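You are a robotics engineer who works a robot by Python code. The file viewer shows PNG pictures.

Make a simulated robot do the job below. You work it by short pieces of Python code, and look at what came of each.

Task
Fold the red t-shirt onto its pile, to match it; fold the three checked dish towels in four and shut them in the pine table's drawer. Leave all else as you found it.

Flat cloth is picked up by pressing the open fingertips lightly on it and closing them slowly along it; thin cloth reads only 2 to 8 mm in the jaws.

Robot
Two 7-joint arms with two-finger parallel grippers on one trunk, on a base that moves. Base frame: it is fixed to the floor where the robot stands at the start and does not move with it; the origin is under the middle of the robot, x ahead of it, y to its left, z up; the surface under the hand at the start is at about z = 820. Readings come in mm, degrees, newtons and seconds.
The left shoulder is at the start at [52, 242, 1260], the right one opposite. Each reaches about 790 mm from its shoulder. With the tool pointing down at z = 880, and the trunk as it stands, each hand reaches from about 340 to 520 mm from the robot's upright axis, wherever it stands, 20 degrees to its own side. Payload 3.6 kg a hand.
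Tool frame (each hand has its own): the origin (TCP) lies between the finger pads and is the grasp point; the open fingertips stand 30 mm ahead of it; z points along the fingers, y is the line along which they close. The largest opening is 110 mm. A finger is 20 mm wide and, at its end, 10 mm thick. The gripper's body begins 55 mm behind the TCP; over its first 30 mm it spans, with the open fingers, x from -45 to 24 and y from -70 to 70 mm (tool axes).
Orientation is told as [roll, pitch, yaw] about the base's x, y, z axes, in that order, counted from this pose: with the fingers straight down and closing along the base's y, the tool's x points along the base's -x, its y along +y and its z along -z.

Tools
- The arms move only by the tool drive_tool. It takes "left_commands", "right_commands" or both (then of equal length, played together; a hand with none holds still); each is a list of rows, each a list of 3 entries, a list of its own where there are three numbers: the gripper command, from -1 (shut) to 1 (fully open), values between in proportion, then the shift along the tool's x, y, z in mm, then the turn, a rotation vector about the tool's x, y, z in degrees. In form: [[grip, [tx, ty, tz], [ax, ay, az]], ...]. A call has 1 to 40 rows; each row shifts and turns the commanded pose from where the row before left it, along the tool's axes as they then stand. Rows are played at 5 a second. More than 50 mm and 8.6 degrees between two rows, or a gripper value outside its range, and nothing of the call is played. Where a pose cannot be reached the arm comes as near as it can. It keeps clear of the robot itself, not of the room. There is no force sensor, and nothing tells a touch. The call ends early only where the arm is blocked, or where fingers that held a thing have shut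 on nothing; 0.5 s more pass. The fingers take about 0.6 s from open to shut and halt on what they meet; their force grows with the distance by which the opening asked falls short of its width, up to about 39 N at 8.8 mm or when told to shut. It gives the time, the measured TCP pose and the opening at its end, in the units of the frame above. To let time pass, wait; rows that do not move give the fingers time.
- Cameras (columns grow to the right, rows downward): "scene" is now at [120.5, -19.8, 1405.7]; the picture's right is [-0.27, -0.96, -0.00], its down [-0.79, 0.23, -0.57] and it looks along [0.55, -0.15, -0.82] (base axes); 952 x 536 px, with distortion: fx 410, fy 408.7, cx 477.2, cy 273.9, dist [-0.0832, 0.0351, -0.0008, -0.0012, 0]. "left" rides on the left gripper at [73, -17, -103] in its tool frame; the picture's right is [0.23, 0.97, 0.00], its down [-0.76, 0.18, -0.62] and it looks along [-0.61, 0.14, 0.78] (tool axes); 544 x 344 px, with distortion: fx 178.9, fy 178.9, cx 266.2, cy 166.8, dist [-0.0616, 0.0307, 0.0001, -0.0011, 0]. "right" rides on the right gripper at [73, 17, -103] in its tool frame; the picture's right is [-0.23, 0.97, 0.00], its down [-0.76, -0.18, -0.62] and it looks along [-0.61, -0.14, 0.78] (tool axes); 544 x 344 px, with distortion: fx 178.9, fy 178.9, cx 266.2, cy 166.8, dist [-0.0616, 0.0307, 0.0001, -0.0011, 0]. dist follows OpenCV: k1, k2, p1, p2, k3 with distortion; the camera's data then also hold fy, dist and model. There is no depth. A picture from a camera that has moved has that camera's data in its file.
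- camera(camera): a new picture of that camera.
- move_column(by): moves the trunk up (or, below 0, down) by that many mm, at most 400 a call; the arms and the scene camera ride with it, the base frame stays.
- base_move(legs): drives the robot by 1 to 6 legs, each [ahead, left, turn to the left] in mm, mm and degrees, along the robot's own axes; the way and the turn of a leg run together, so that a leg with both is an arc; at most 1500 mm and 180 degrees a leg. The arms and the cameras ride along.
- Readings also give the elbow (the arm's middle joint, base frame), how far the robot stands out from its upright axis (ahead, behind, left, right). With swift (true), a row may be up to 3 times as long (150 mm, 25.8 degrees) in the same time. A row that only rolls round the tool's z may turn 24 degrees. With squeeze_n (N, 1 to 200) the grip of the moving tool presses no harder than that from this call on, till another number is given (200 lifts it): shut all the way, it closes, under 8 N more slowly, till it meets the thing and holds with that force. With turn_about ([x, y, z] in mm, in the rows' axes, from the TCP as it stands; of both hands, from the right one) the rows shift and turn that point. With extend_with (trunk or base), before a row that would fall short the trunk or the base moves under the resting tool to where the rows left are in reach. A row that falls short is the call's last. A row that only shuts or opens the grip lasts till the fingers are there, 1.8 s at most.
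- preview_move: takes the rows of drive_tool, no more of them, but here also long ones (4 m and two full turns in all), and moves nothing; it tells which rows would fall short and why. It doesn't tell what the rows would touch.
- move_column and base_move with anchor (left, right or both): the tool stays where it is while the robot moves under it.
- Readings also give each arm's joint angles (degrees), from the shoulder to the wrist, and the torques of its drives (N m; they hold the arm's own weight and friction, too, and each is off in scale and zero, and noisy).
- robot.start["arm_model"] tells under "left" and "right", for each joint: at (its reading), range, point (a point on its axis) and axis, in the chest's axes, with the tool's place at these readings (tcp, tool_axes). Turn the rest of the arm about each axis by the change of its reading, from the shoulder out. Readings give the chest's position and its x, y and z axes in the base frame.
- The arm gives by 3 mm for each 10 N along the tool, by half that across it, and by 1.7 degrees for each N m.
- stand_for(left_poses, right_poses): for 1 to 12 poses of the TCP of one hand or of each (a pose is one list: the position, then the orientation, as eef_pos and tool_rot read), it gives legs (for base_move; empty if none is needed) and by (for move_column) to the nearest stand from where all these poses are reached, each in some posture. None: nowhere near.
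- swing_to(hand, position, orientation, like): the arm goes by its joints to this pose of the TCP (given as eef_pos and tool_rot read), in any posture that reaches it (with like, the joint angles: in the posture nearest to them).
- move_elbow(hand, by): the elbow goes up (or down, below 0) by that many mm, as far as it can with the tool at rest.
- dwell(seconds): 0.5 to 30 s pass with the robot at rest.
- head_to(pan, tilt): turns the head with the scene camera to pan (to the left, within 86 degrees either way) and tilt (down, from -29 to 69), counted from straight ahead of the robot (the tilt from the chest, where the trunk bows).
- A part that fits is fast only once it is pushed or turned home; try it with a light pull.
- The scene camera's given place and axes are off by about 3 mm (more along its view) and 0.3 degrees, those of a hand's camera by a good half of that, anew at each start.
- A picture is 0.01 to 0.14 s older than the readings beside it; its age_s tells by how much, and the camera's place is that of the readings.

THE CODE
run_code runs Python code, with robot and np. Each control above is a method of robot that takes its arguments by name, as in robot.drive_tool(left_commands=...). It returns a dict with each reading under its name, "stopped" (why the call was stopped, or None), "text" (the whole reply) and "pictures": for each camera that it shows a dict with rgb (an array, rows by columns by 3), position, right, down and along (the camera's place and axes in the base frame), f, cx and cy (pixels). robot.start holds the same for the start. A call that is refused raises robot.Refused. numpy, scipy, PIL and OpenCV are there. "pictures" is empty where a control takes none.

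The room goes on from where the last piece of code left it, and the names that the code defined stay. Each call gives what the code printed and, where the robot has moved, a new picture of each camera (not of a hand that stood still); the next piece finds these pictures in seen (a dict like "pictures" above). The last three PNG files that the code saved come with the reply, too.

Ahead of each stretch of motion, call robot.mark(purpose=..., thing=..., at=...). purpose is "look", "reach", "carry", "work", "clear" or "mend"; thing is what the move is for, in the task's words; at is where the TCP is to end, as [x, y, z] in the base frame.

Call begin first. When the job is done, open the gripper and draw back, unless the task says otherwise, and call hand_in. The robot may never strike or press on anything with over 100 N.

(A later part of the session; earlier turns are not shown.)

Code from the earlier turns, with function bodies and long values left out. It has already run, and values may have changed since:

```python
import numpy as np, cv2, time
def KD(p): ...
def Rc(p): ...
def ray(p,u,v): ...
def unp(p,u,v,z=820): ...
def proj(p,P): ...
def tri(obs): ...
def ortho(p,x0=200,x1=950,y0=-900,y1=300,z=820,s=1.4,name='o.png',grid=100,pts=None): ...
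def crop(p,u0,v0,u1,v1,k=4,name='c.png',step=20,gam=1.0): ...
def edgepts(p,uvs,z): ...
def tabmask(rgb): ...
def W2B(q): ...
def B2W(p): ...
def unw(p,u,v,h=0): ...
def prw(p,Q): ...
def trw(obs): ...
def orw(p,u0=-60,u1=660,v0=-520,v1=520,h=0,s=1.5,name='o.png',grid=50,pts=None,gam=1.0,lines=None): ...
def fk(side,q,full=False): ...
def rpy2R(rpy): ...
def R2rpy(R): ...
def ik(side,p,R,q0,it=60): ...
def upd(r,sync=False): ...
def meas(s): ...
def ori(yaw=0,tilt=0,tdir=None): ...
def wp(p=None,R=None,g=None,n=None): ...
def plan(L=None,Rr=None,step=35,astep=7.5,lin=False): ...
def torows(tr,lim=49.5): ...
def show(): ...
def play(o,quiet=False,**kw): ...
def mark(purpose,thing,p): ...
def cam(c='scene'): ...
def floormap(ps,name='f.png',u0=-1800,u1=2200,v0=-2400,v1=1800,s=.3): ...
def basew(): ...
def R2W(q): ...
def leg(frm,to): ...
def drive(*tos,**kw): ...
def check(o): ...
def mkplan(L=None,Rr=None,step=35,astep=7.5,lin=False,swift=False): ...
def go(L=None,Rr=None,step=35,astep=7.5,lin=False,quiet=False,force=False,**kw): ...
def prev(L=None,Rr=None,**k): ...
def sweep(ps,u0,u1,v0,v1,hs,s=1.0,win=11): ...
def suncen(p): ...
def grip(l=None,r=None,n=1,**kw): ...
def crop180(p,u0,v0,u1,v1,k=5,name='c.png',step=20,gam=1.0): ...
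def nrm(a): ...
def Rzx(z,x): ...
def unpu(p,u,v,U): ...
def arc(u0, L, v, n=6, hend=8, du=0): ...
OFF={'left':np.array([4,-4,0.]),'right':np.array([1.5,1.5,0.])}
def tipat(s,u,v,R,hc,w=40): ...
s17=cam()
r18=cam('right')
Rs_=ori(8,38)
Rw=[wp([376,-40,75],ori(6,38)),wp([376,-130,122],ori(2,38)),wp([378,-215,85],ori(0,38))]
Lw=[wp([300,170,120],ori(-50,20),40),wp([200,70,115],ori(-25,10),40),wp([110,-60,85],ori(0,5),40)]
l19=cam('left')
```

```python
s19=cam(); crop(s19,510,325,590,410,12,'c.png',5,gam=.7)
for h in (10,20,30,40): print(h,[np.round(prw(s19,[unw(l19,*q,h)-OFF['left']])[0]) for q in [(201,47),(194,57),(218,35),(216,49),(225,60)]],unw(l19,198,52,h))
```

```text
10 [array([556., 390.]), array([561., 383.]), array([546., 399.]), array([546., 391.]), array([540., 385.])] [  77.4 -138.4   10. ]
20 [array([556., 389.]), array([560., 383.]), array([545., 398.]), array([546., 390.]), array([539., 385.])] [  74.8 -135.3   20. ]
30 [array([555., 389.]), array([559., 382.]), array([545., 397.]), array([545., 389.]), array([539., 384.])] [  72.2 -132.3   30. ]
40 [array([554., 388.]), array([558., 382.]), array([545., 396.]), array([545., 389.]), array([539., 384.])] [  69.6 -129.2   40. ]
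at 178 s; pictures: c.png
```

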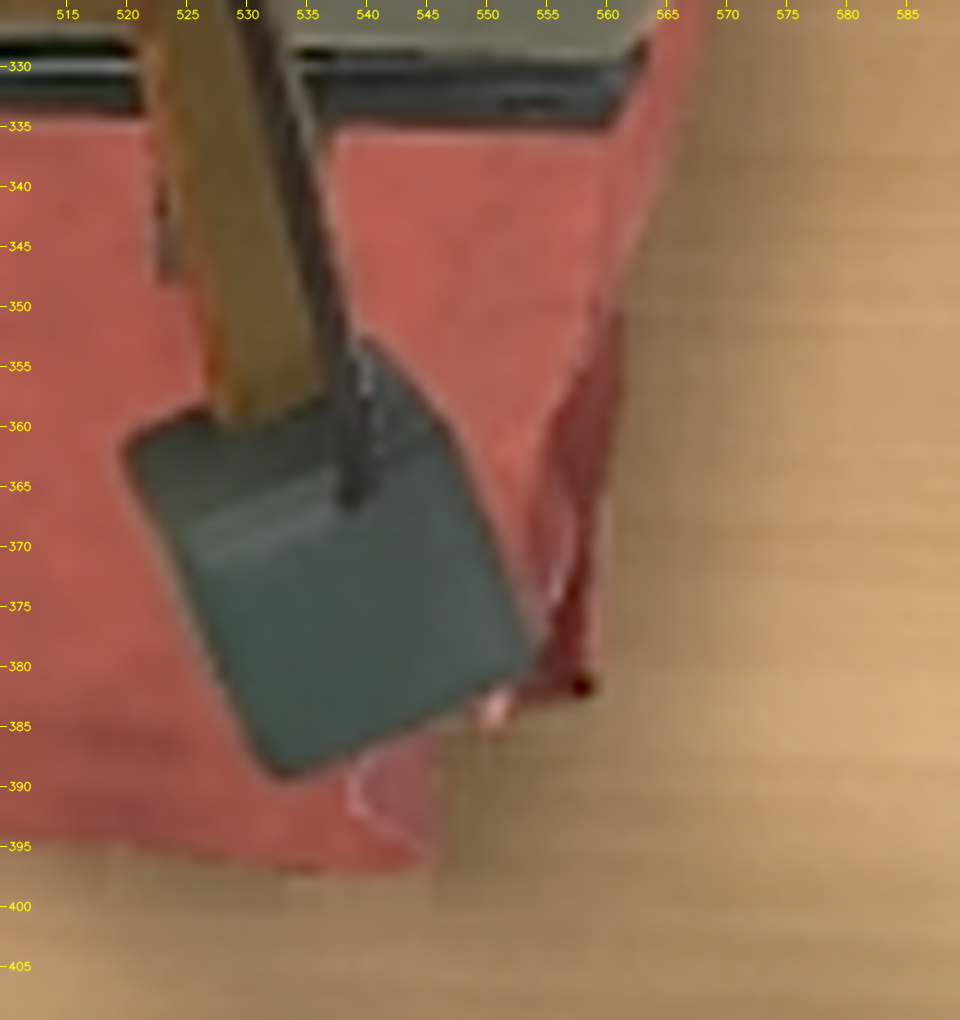

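```python
Rl_=ori(0,14)
Lw=[wp([95,-70,30],Rl_,40),wp([92,-85,14],Rl_,40),wp([90,-150,13],Rl_,40),wp([90,-207,13],Rl_,40)]
Rw=[wp([378,-235,70]),wp([378,-245,60]),wp([378,-255,50]),wp([378,-260,45])]
mark('mend','red t-shirt hem',Lw[-1]['p'])
go(Lw,Rw,step=22)
l20=cam('left'); crop180(l20,150,20,370,200,6,'l.png',10,gam=.75); orw(l20,-30,330,-300,100,h=4,s=2.5,gam=.8,name='ol.png')
```

```text
left tip [  89.8 -206.8   13.2] err [-0.2  0.2  0.2] ang 0.3 w 39.9 q [  54  -22  -93   68   70 -107  124] elb [ 14.  80. 256.]
right tip [ 378.2 -261.1   45.3] err [ 0.2 -1.1  0.3] ang 0.1 w 1.8 q [ 34  25 -31  85  38 -77  52] elb [ -20. -381.  199.]
at 182 s; pictures: scene, right, left, l.png, ol.png
```

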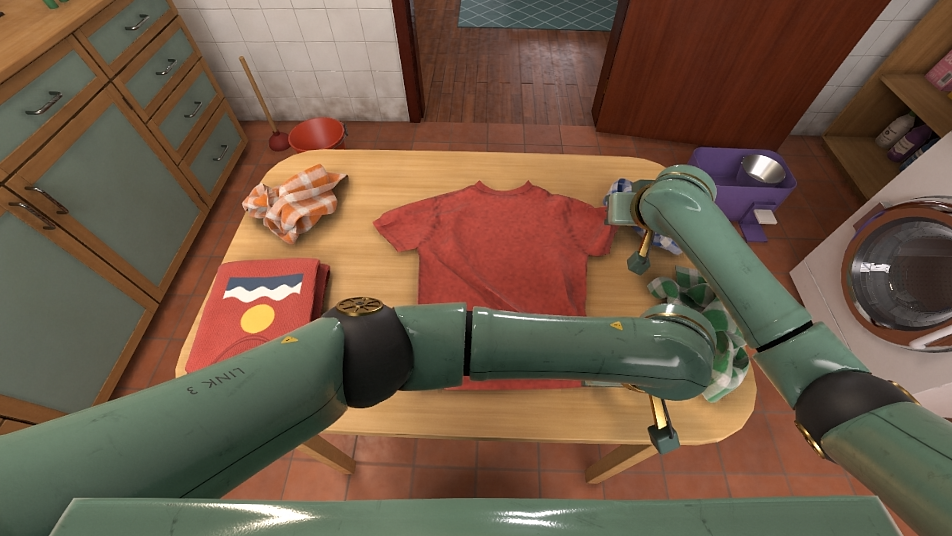

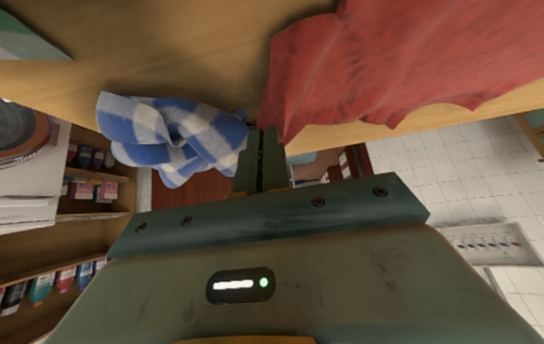

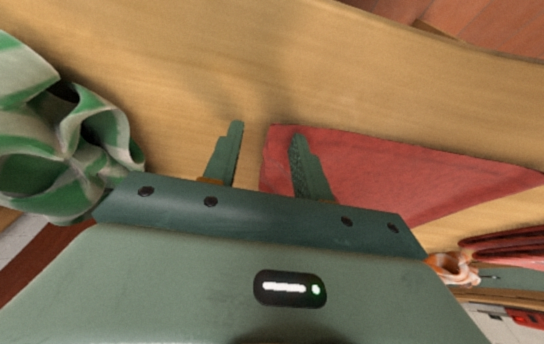

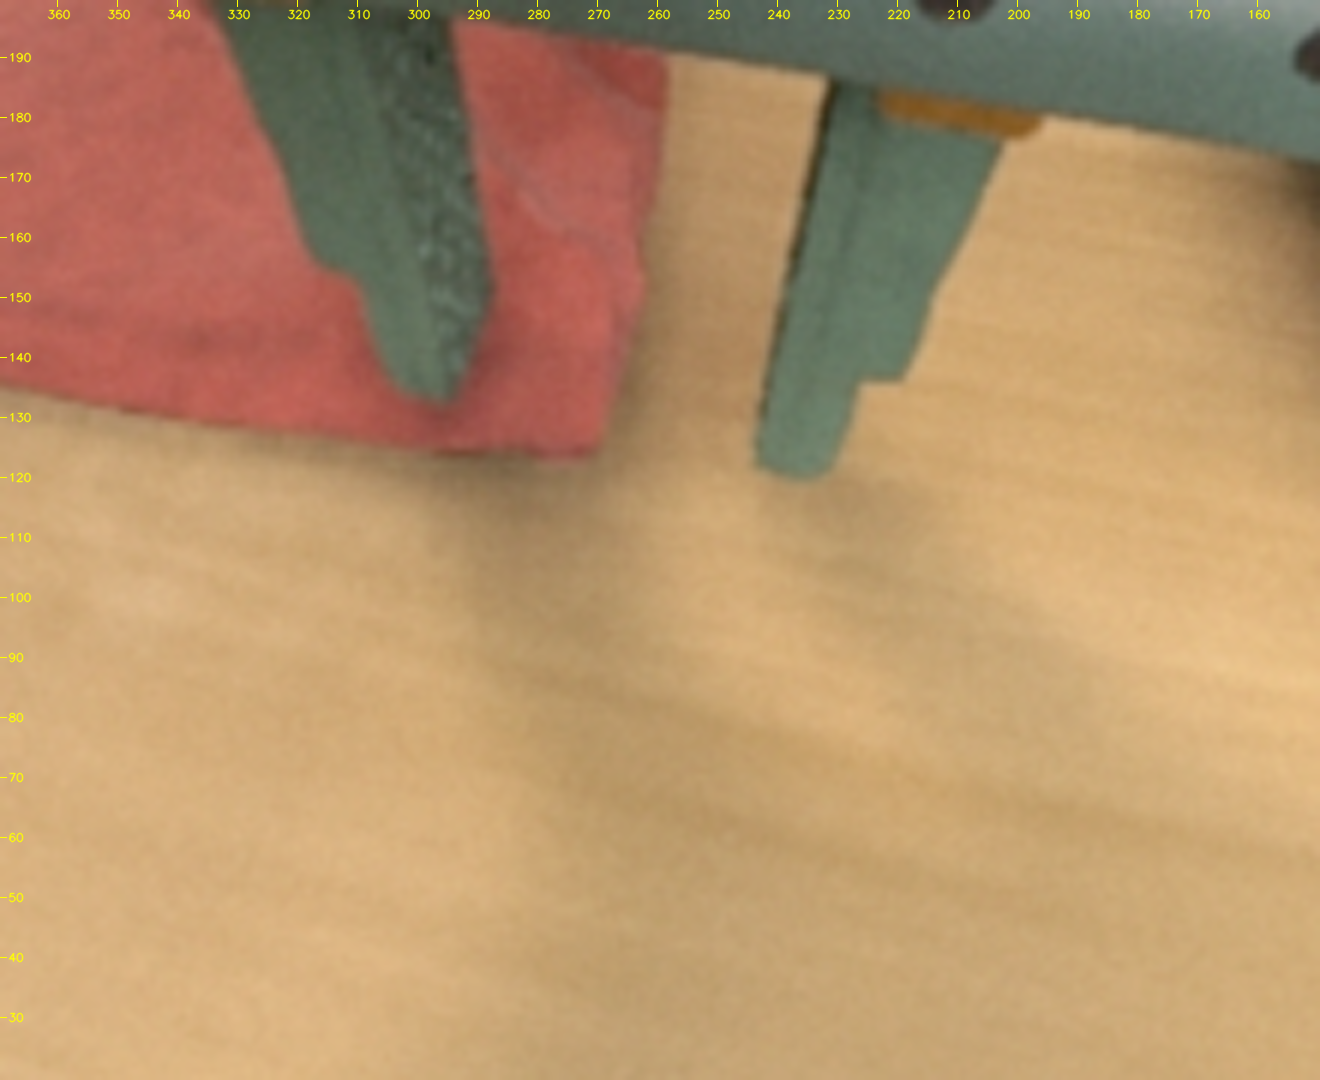

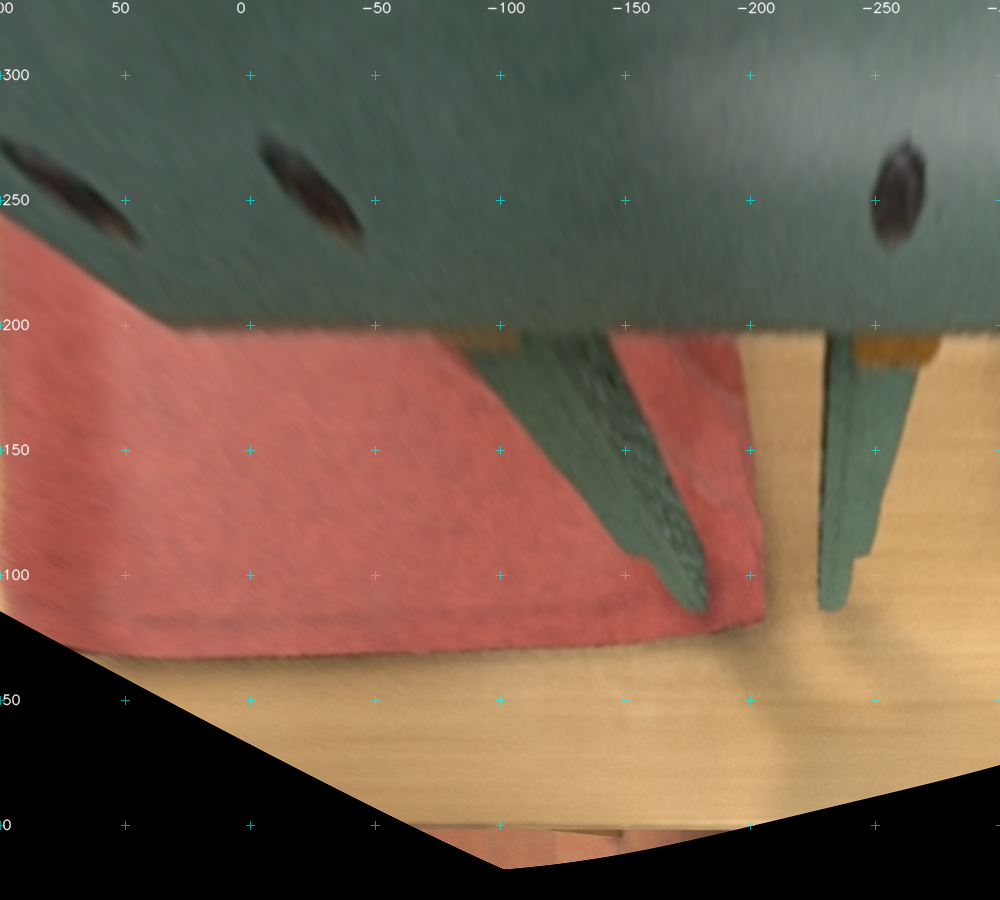

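```python
s20=cam(); orw(s20,-30,530,-350,300,s=2.3,gam=.8,h=5)
r20=cam('right')
crop180(l20,240,90,544,260,5,'l.png',20,gam=.75)
print(unw(l20,540,172,3),unw(l20,270,124,5))
```

```text
[70.7 70.1  3. ] [  81.7 -205.9    5. ]
at 182 s; pictures: o.png, l.png
```

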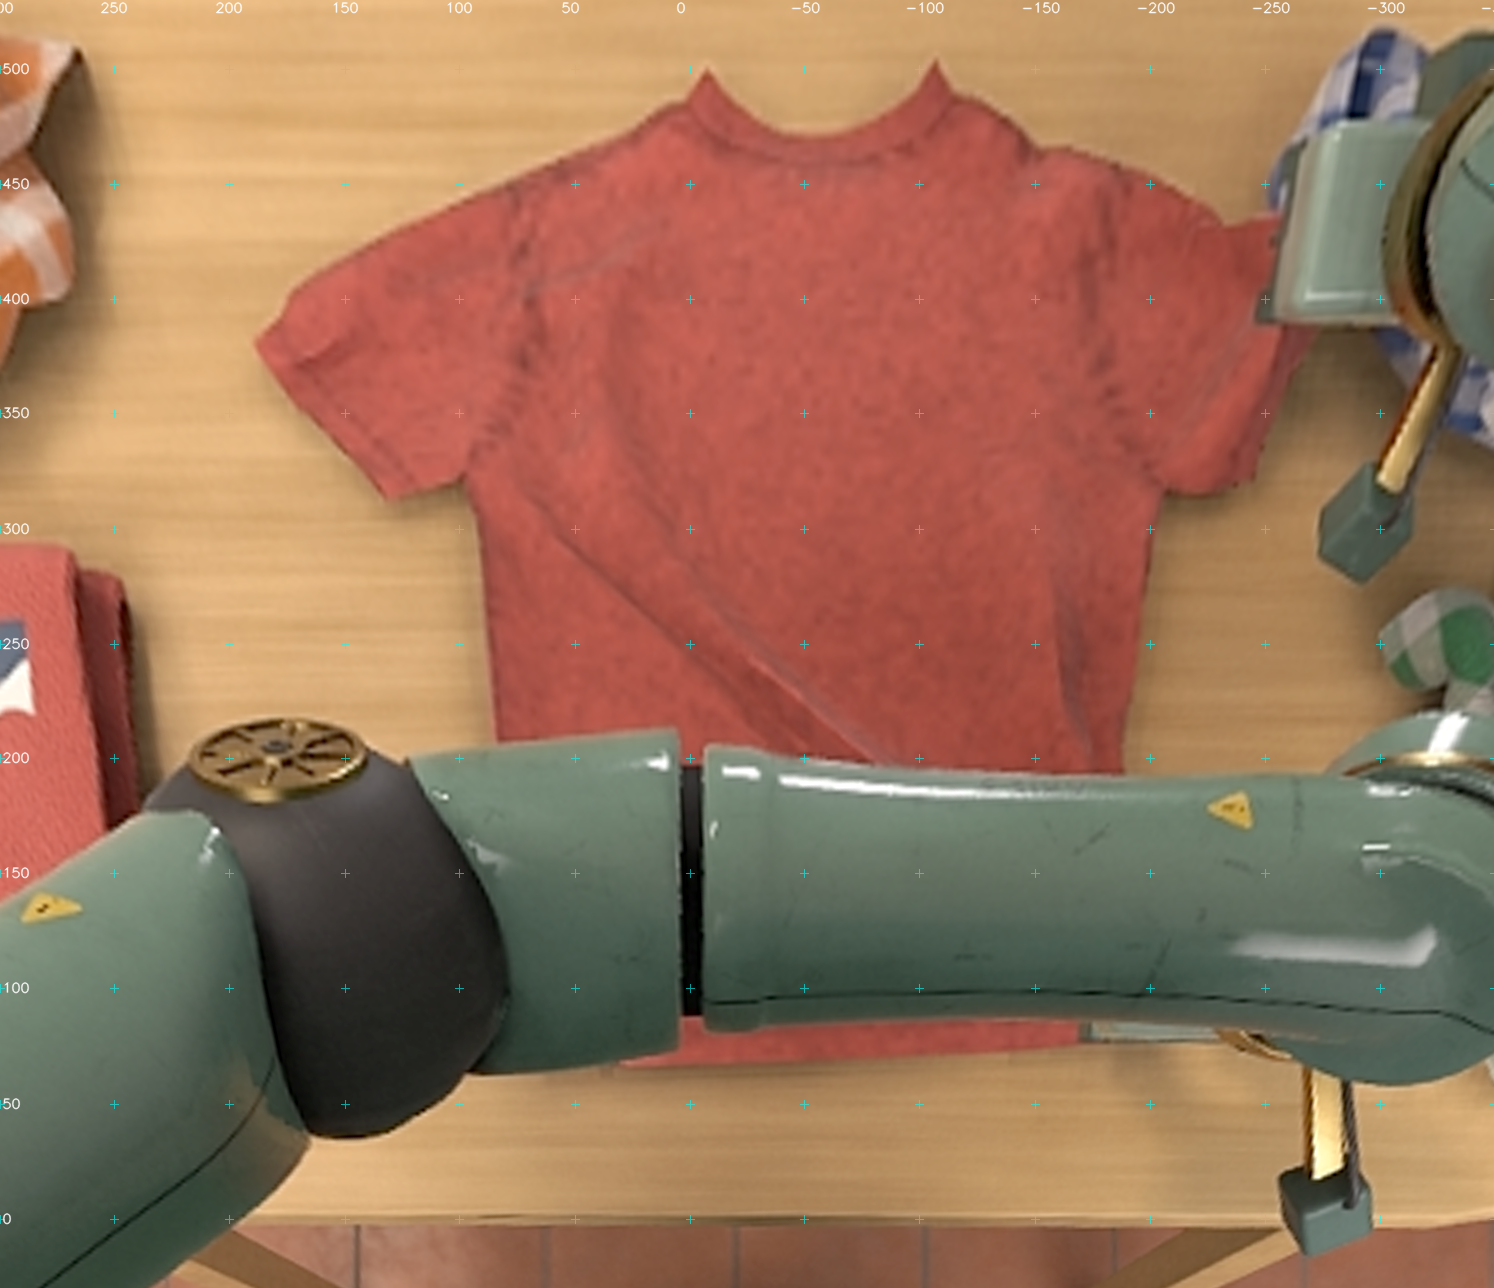

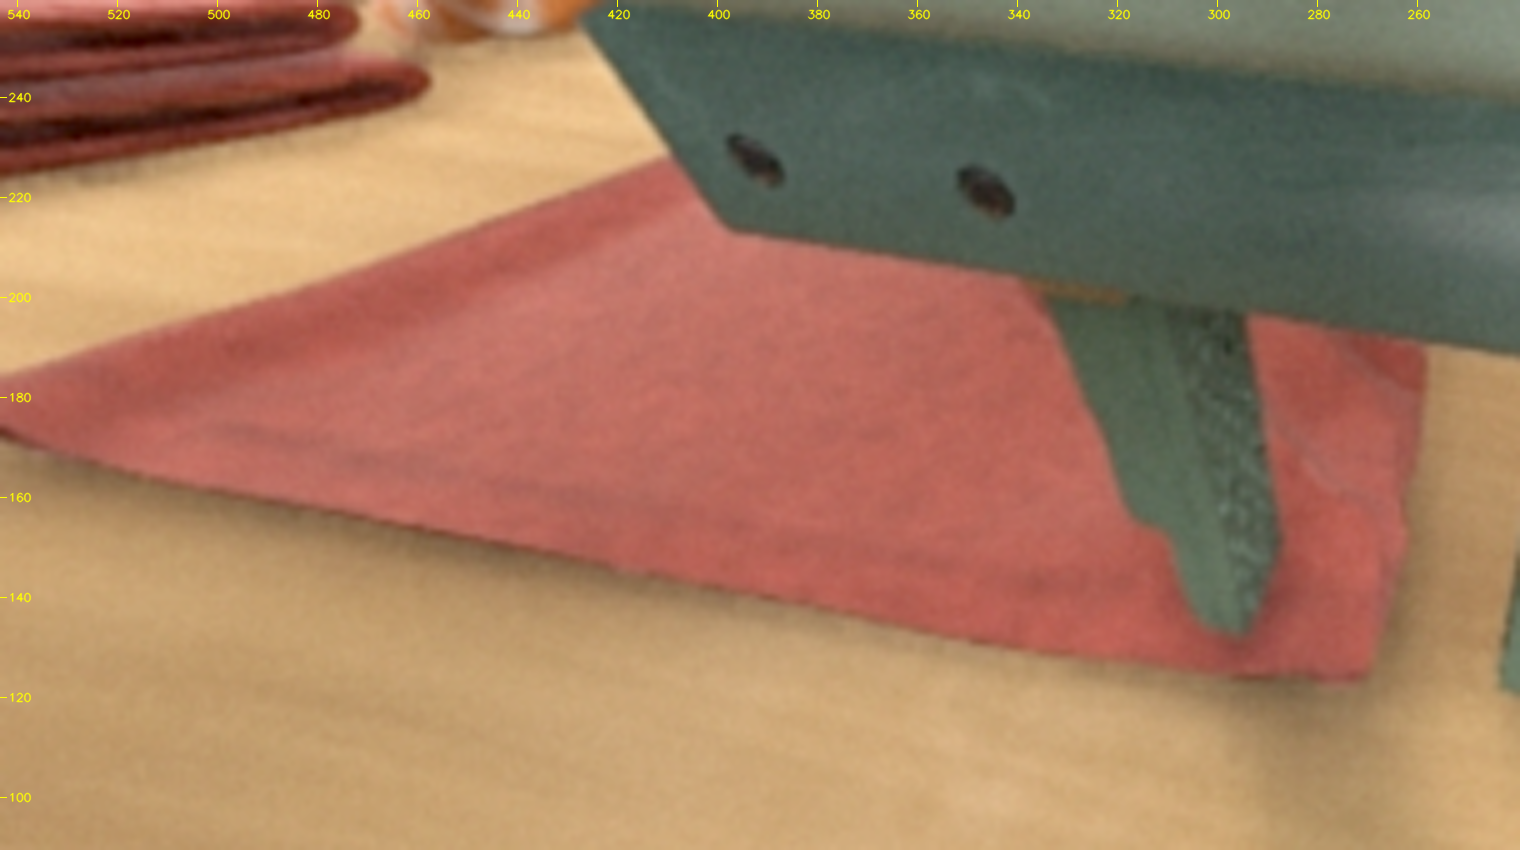

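```python
Rl_=ori(0,12)
mark('mend','red t-shirt hem',[122,-176,10])
go([wp([105,-195,35],Rl_,36),wp([122,-176,28],Rl_,36),wp([122,-176,10],Rl_,36,n=2),wp(g=0,n=4)],None,step=22)
go([wp([122,-172,45],ori(0,14,-30)),wp([122,-150,75],ori(0,20,-60))],[wp([378,-245,65]),wp([378,-215,90])],step=22)
l21=cam('left'); crop180(l21,150,20,370,200,6,'l.png',10,gam=.75)
s21=cam(); crop(s21,400,280,700,440,5,'c.png',10,gam=.7)
```

```text
left tip [ 122.2 -176.    10.8] err [ 0.2 -0.   0.8] ang 0.2 w 3.2 q [  56  -16  -90   70   72 -106  119] elb [ 28. 108. 255.]
right tip [ 377.5 -261.3   45.5] err [-0.5 -1.3  0.5] ang 0.1 w 1.8 q [ 34  25 -31  86  38 -77  52] elb [ -21. -381.  198.]
left tip [ 121.4 -150.2   75.5] err [-0.6 -0.2  0.5] ang 0.2 w 2.8 q [ 57   1 -82  97  74 -98 118] elb [ 48. 200. 252.]
right tip [ 377.2 -215.9   91.4] err [-0.8 -0.9  1.4] ang 0.1 w 1.8 q [ 37  20 -31  91  40 -90  59] elb [  -5. -355.  200.]
at 186 s; pictures: scene, right, left, l.png, c.png
```

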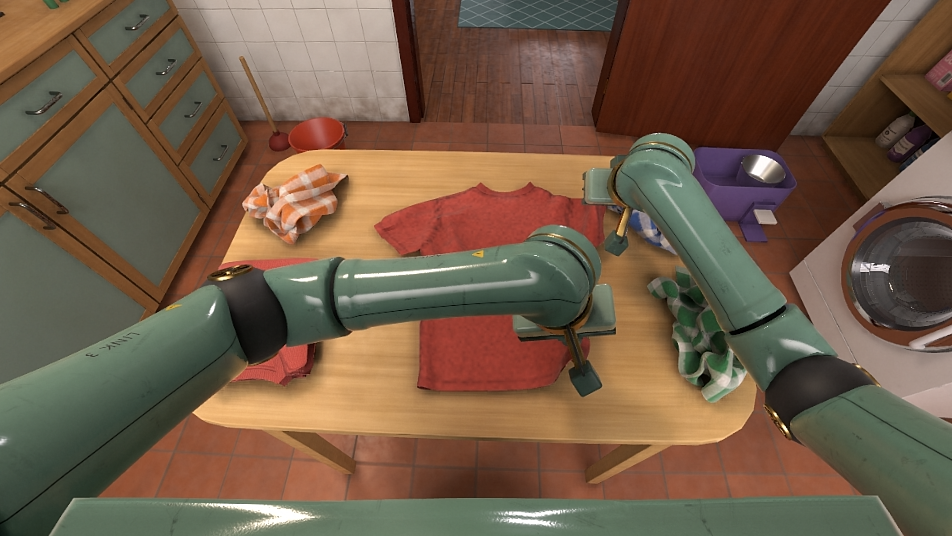

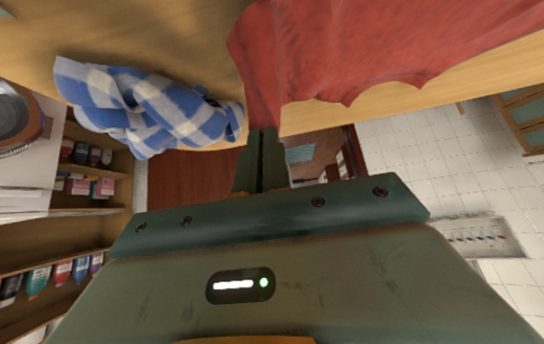

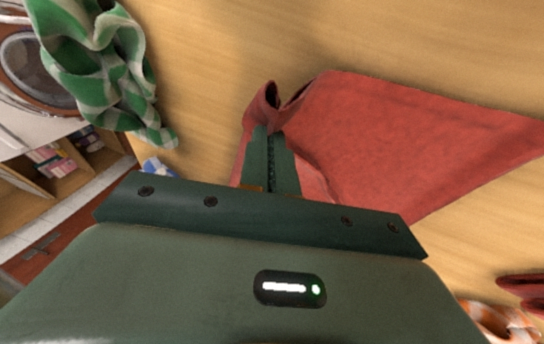

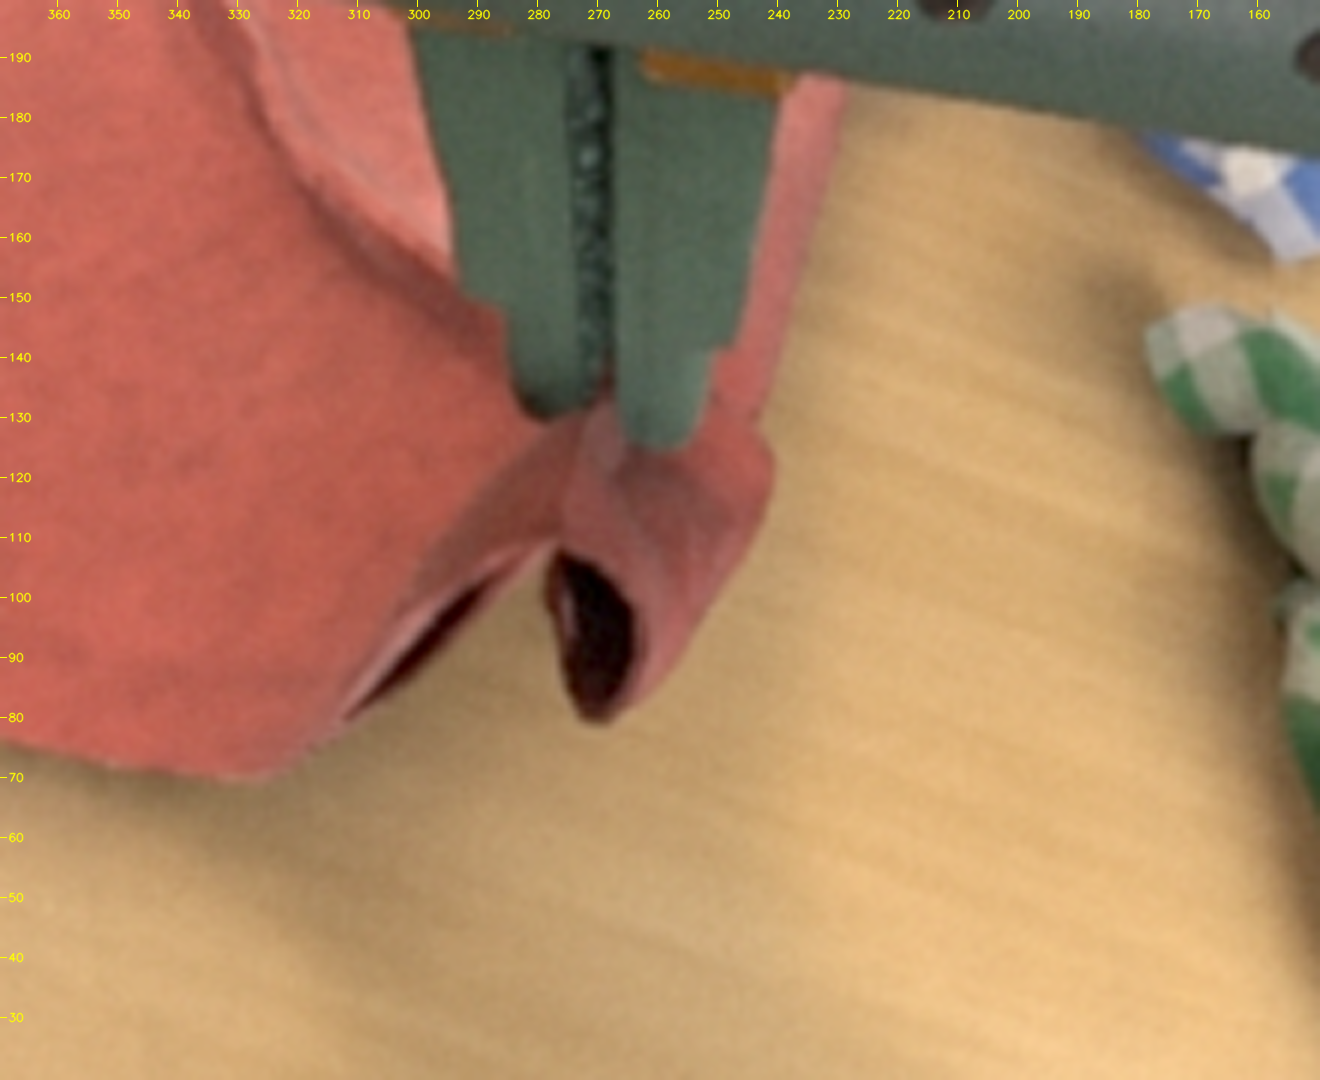

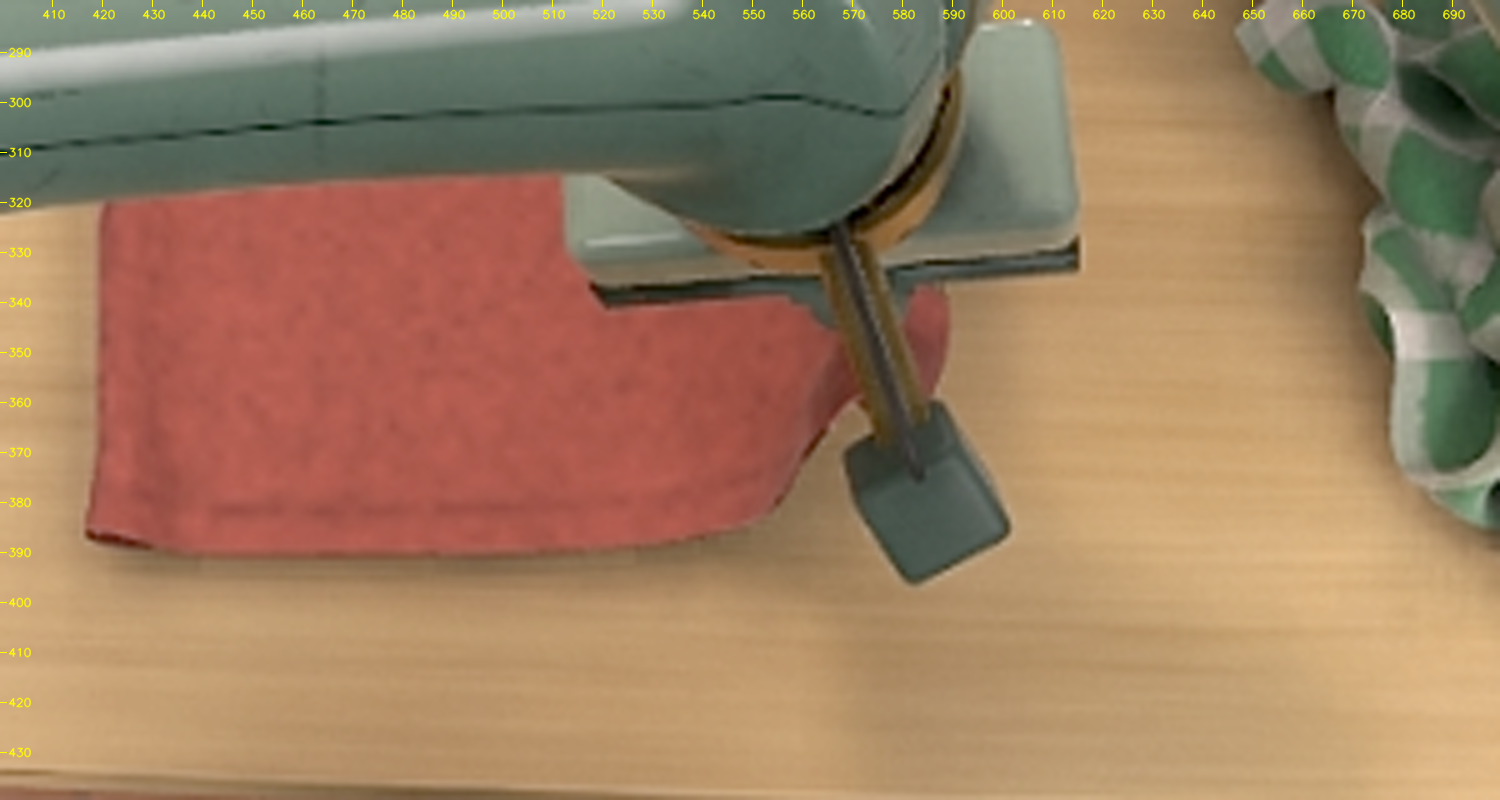

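```python
mark('mend','red t-shirt hem',[122,-125,18])
go([wp([122,-162,56],ori(0,25,-70)),wp([122,-148,34],ori(0,25,-70)),wp([122,-125,19],ori(0,22,-70)),wp(g=26,n=2),wp([112,-135,70],ori(0,12,-30),36)],None,step=18)
l22=cam('left'); crop180(l22,150,20,370,200,6,'l.png',10,gam=.75); orw(l22,-30,330,-300,100,h=6,s=2.5,gam=.8,name='ol.png')
s22=cam(); crop(s22,400,280,700,440,5,'c.png',10,gam=.7)
```

```text
left tip [ 112.3 -135.2   70.7] err [ 0.3 -0.2  0.7] ang 0.2 w 36.7 q [  60   -4  -85   94   81 -112  127] elb [ 54. 176. 263.]
right tip [ 377.8 -216.    91. ] err [-0.2 -1.   1. ] ang 0.1 w 1.8 q [ 37  20 -31  90  40 -90  59] elb [  -5. -355.  200.]
at 189 s; pictures: scene, left, l.png, ol.png, c.png
```

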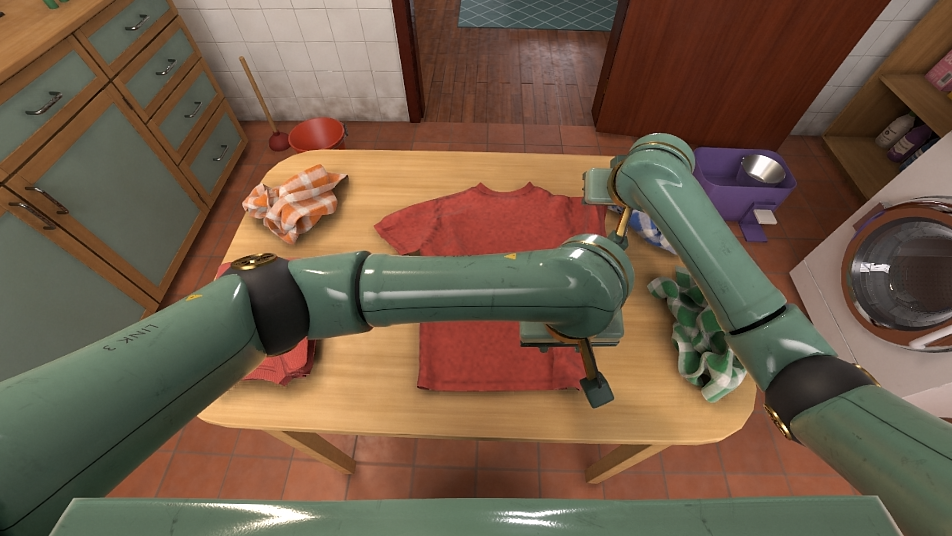

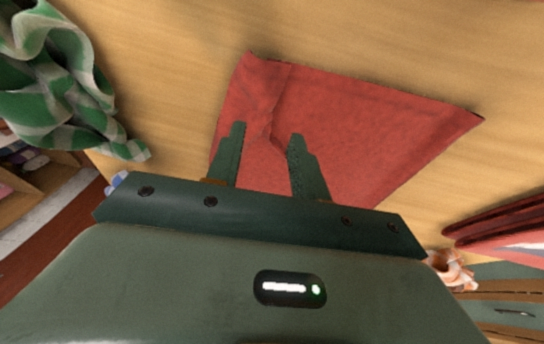

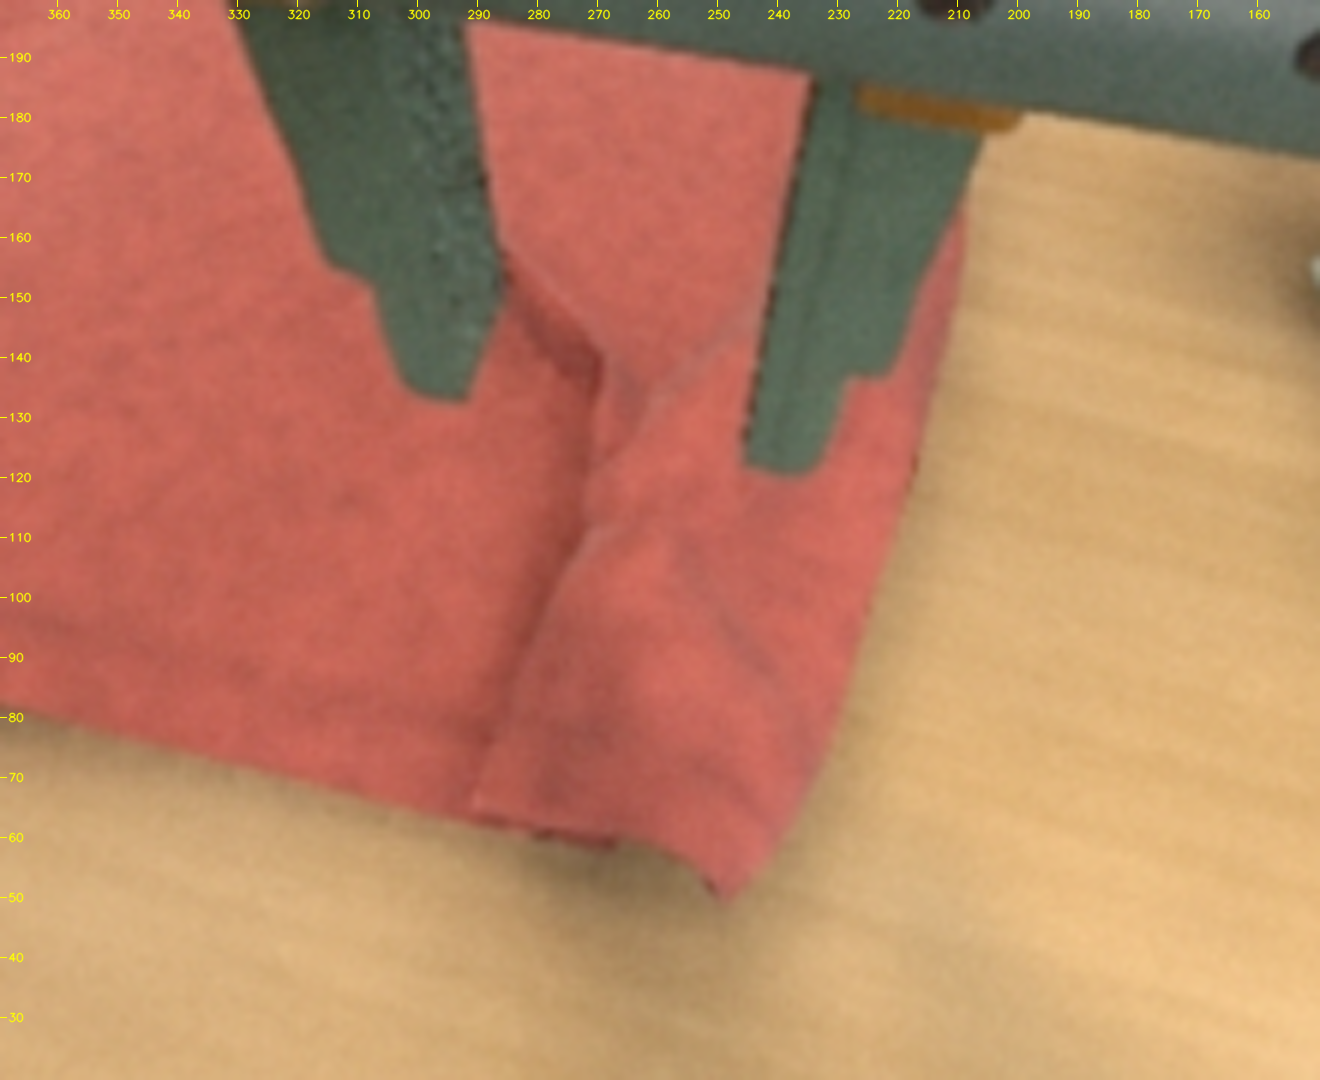

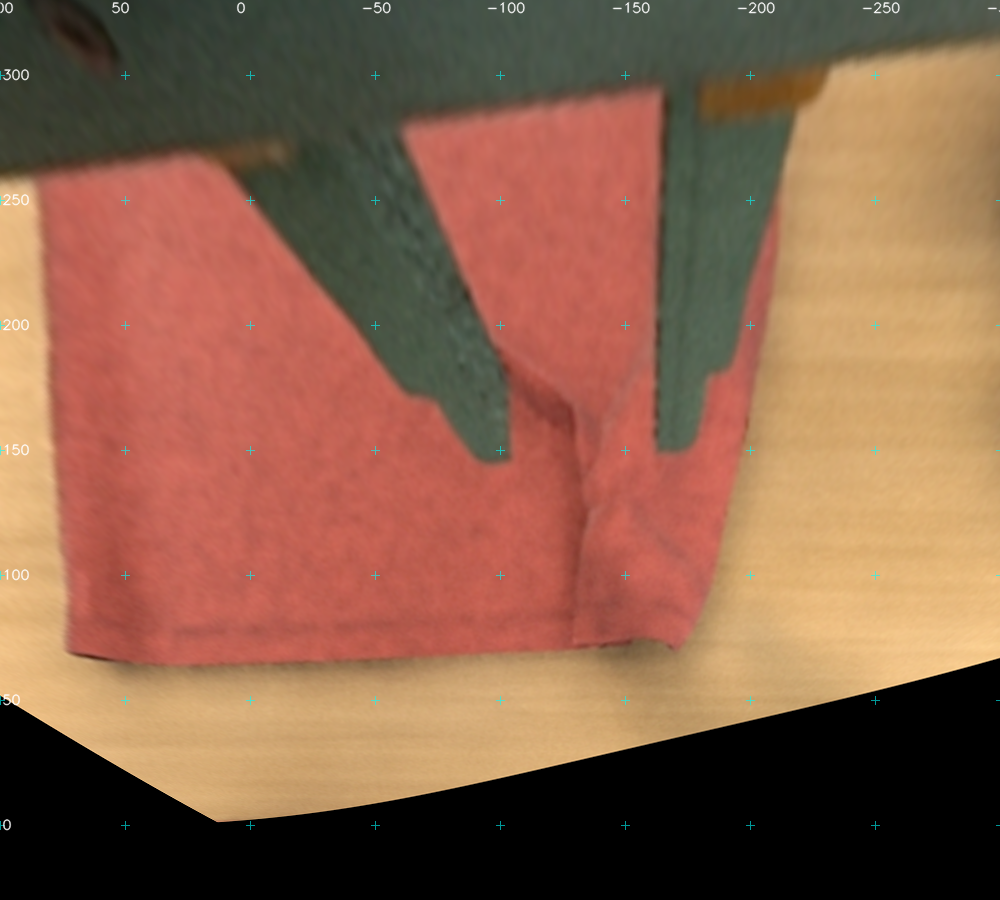

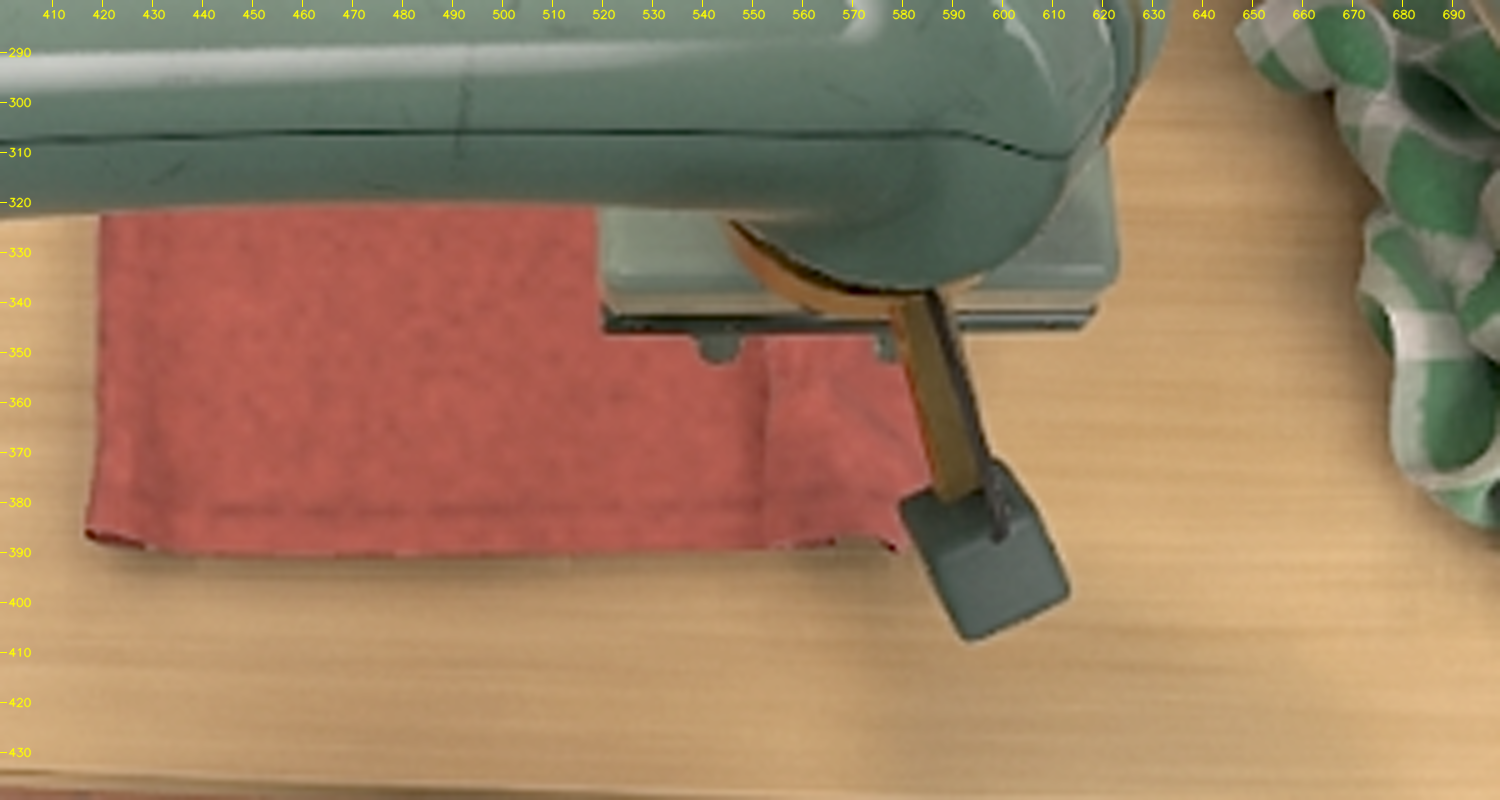

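```python
Rl_=ori(-8,12)
mark('mend','red t-shirt hem',[92,-170,6])
go([wp([92,-176,32],Rl_,34),wp([92,-180,6],Rl_,34,n=3),wp([92,-170,6],None,0,n=4)],None,step=22)
mark('mend','red t-shirt',[378,-272,90])
go([wp([91,-185,30],ori(-4,15,-25)),wp([90,-222,28],ori(0,22,-50))],[wp([378,-240,92]),wp([378,-272,90])],step=16)
l23=cam('left'); crop180(l23,150,20,370,200,6,'l.png',10,gam=.75); orw(l23,-30,330,-300,100,h=6,s=2.5,gam=.8,name='ol.png')
s23=cam(); orw(s23,-30,530,-350,300,s=2.3,gam=.8,h=5)
```

```text
left tip [  91.6 -171.8    8.5] err [-0.4 -1.8  2.5] ang 0.2 w 2.3 q [  55  -13  -93   78   72 -106  117] elb [ 28. 123. 248.]
right tip [ 377.5 -216.1   91.2] err [-0.5 -1.1  1.2] ang 0.1 w 1.8 q [ 37  20 -31  90  40 -90  58] elb [  -5. -355.  200.]
left tip [  89.6 -222.1   28.6] err [-0.4 -0.1  0.6] ang 0.1 w 2.3 q [ 52 -12 -90  83  59 -92 120] elb [ 21. 130. 236.]
right tip [ 377.5 -272.6   90.9] err [-0.5 -0.6  0.9] ang 0.1 w 1.8 q [ 35  27 -28  91  45 -86  54] elb [ -15. -393.  208.]
at 194 s; pictures: scene, right, left, l.png, ol.png, o.png
```

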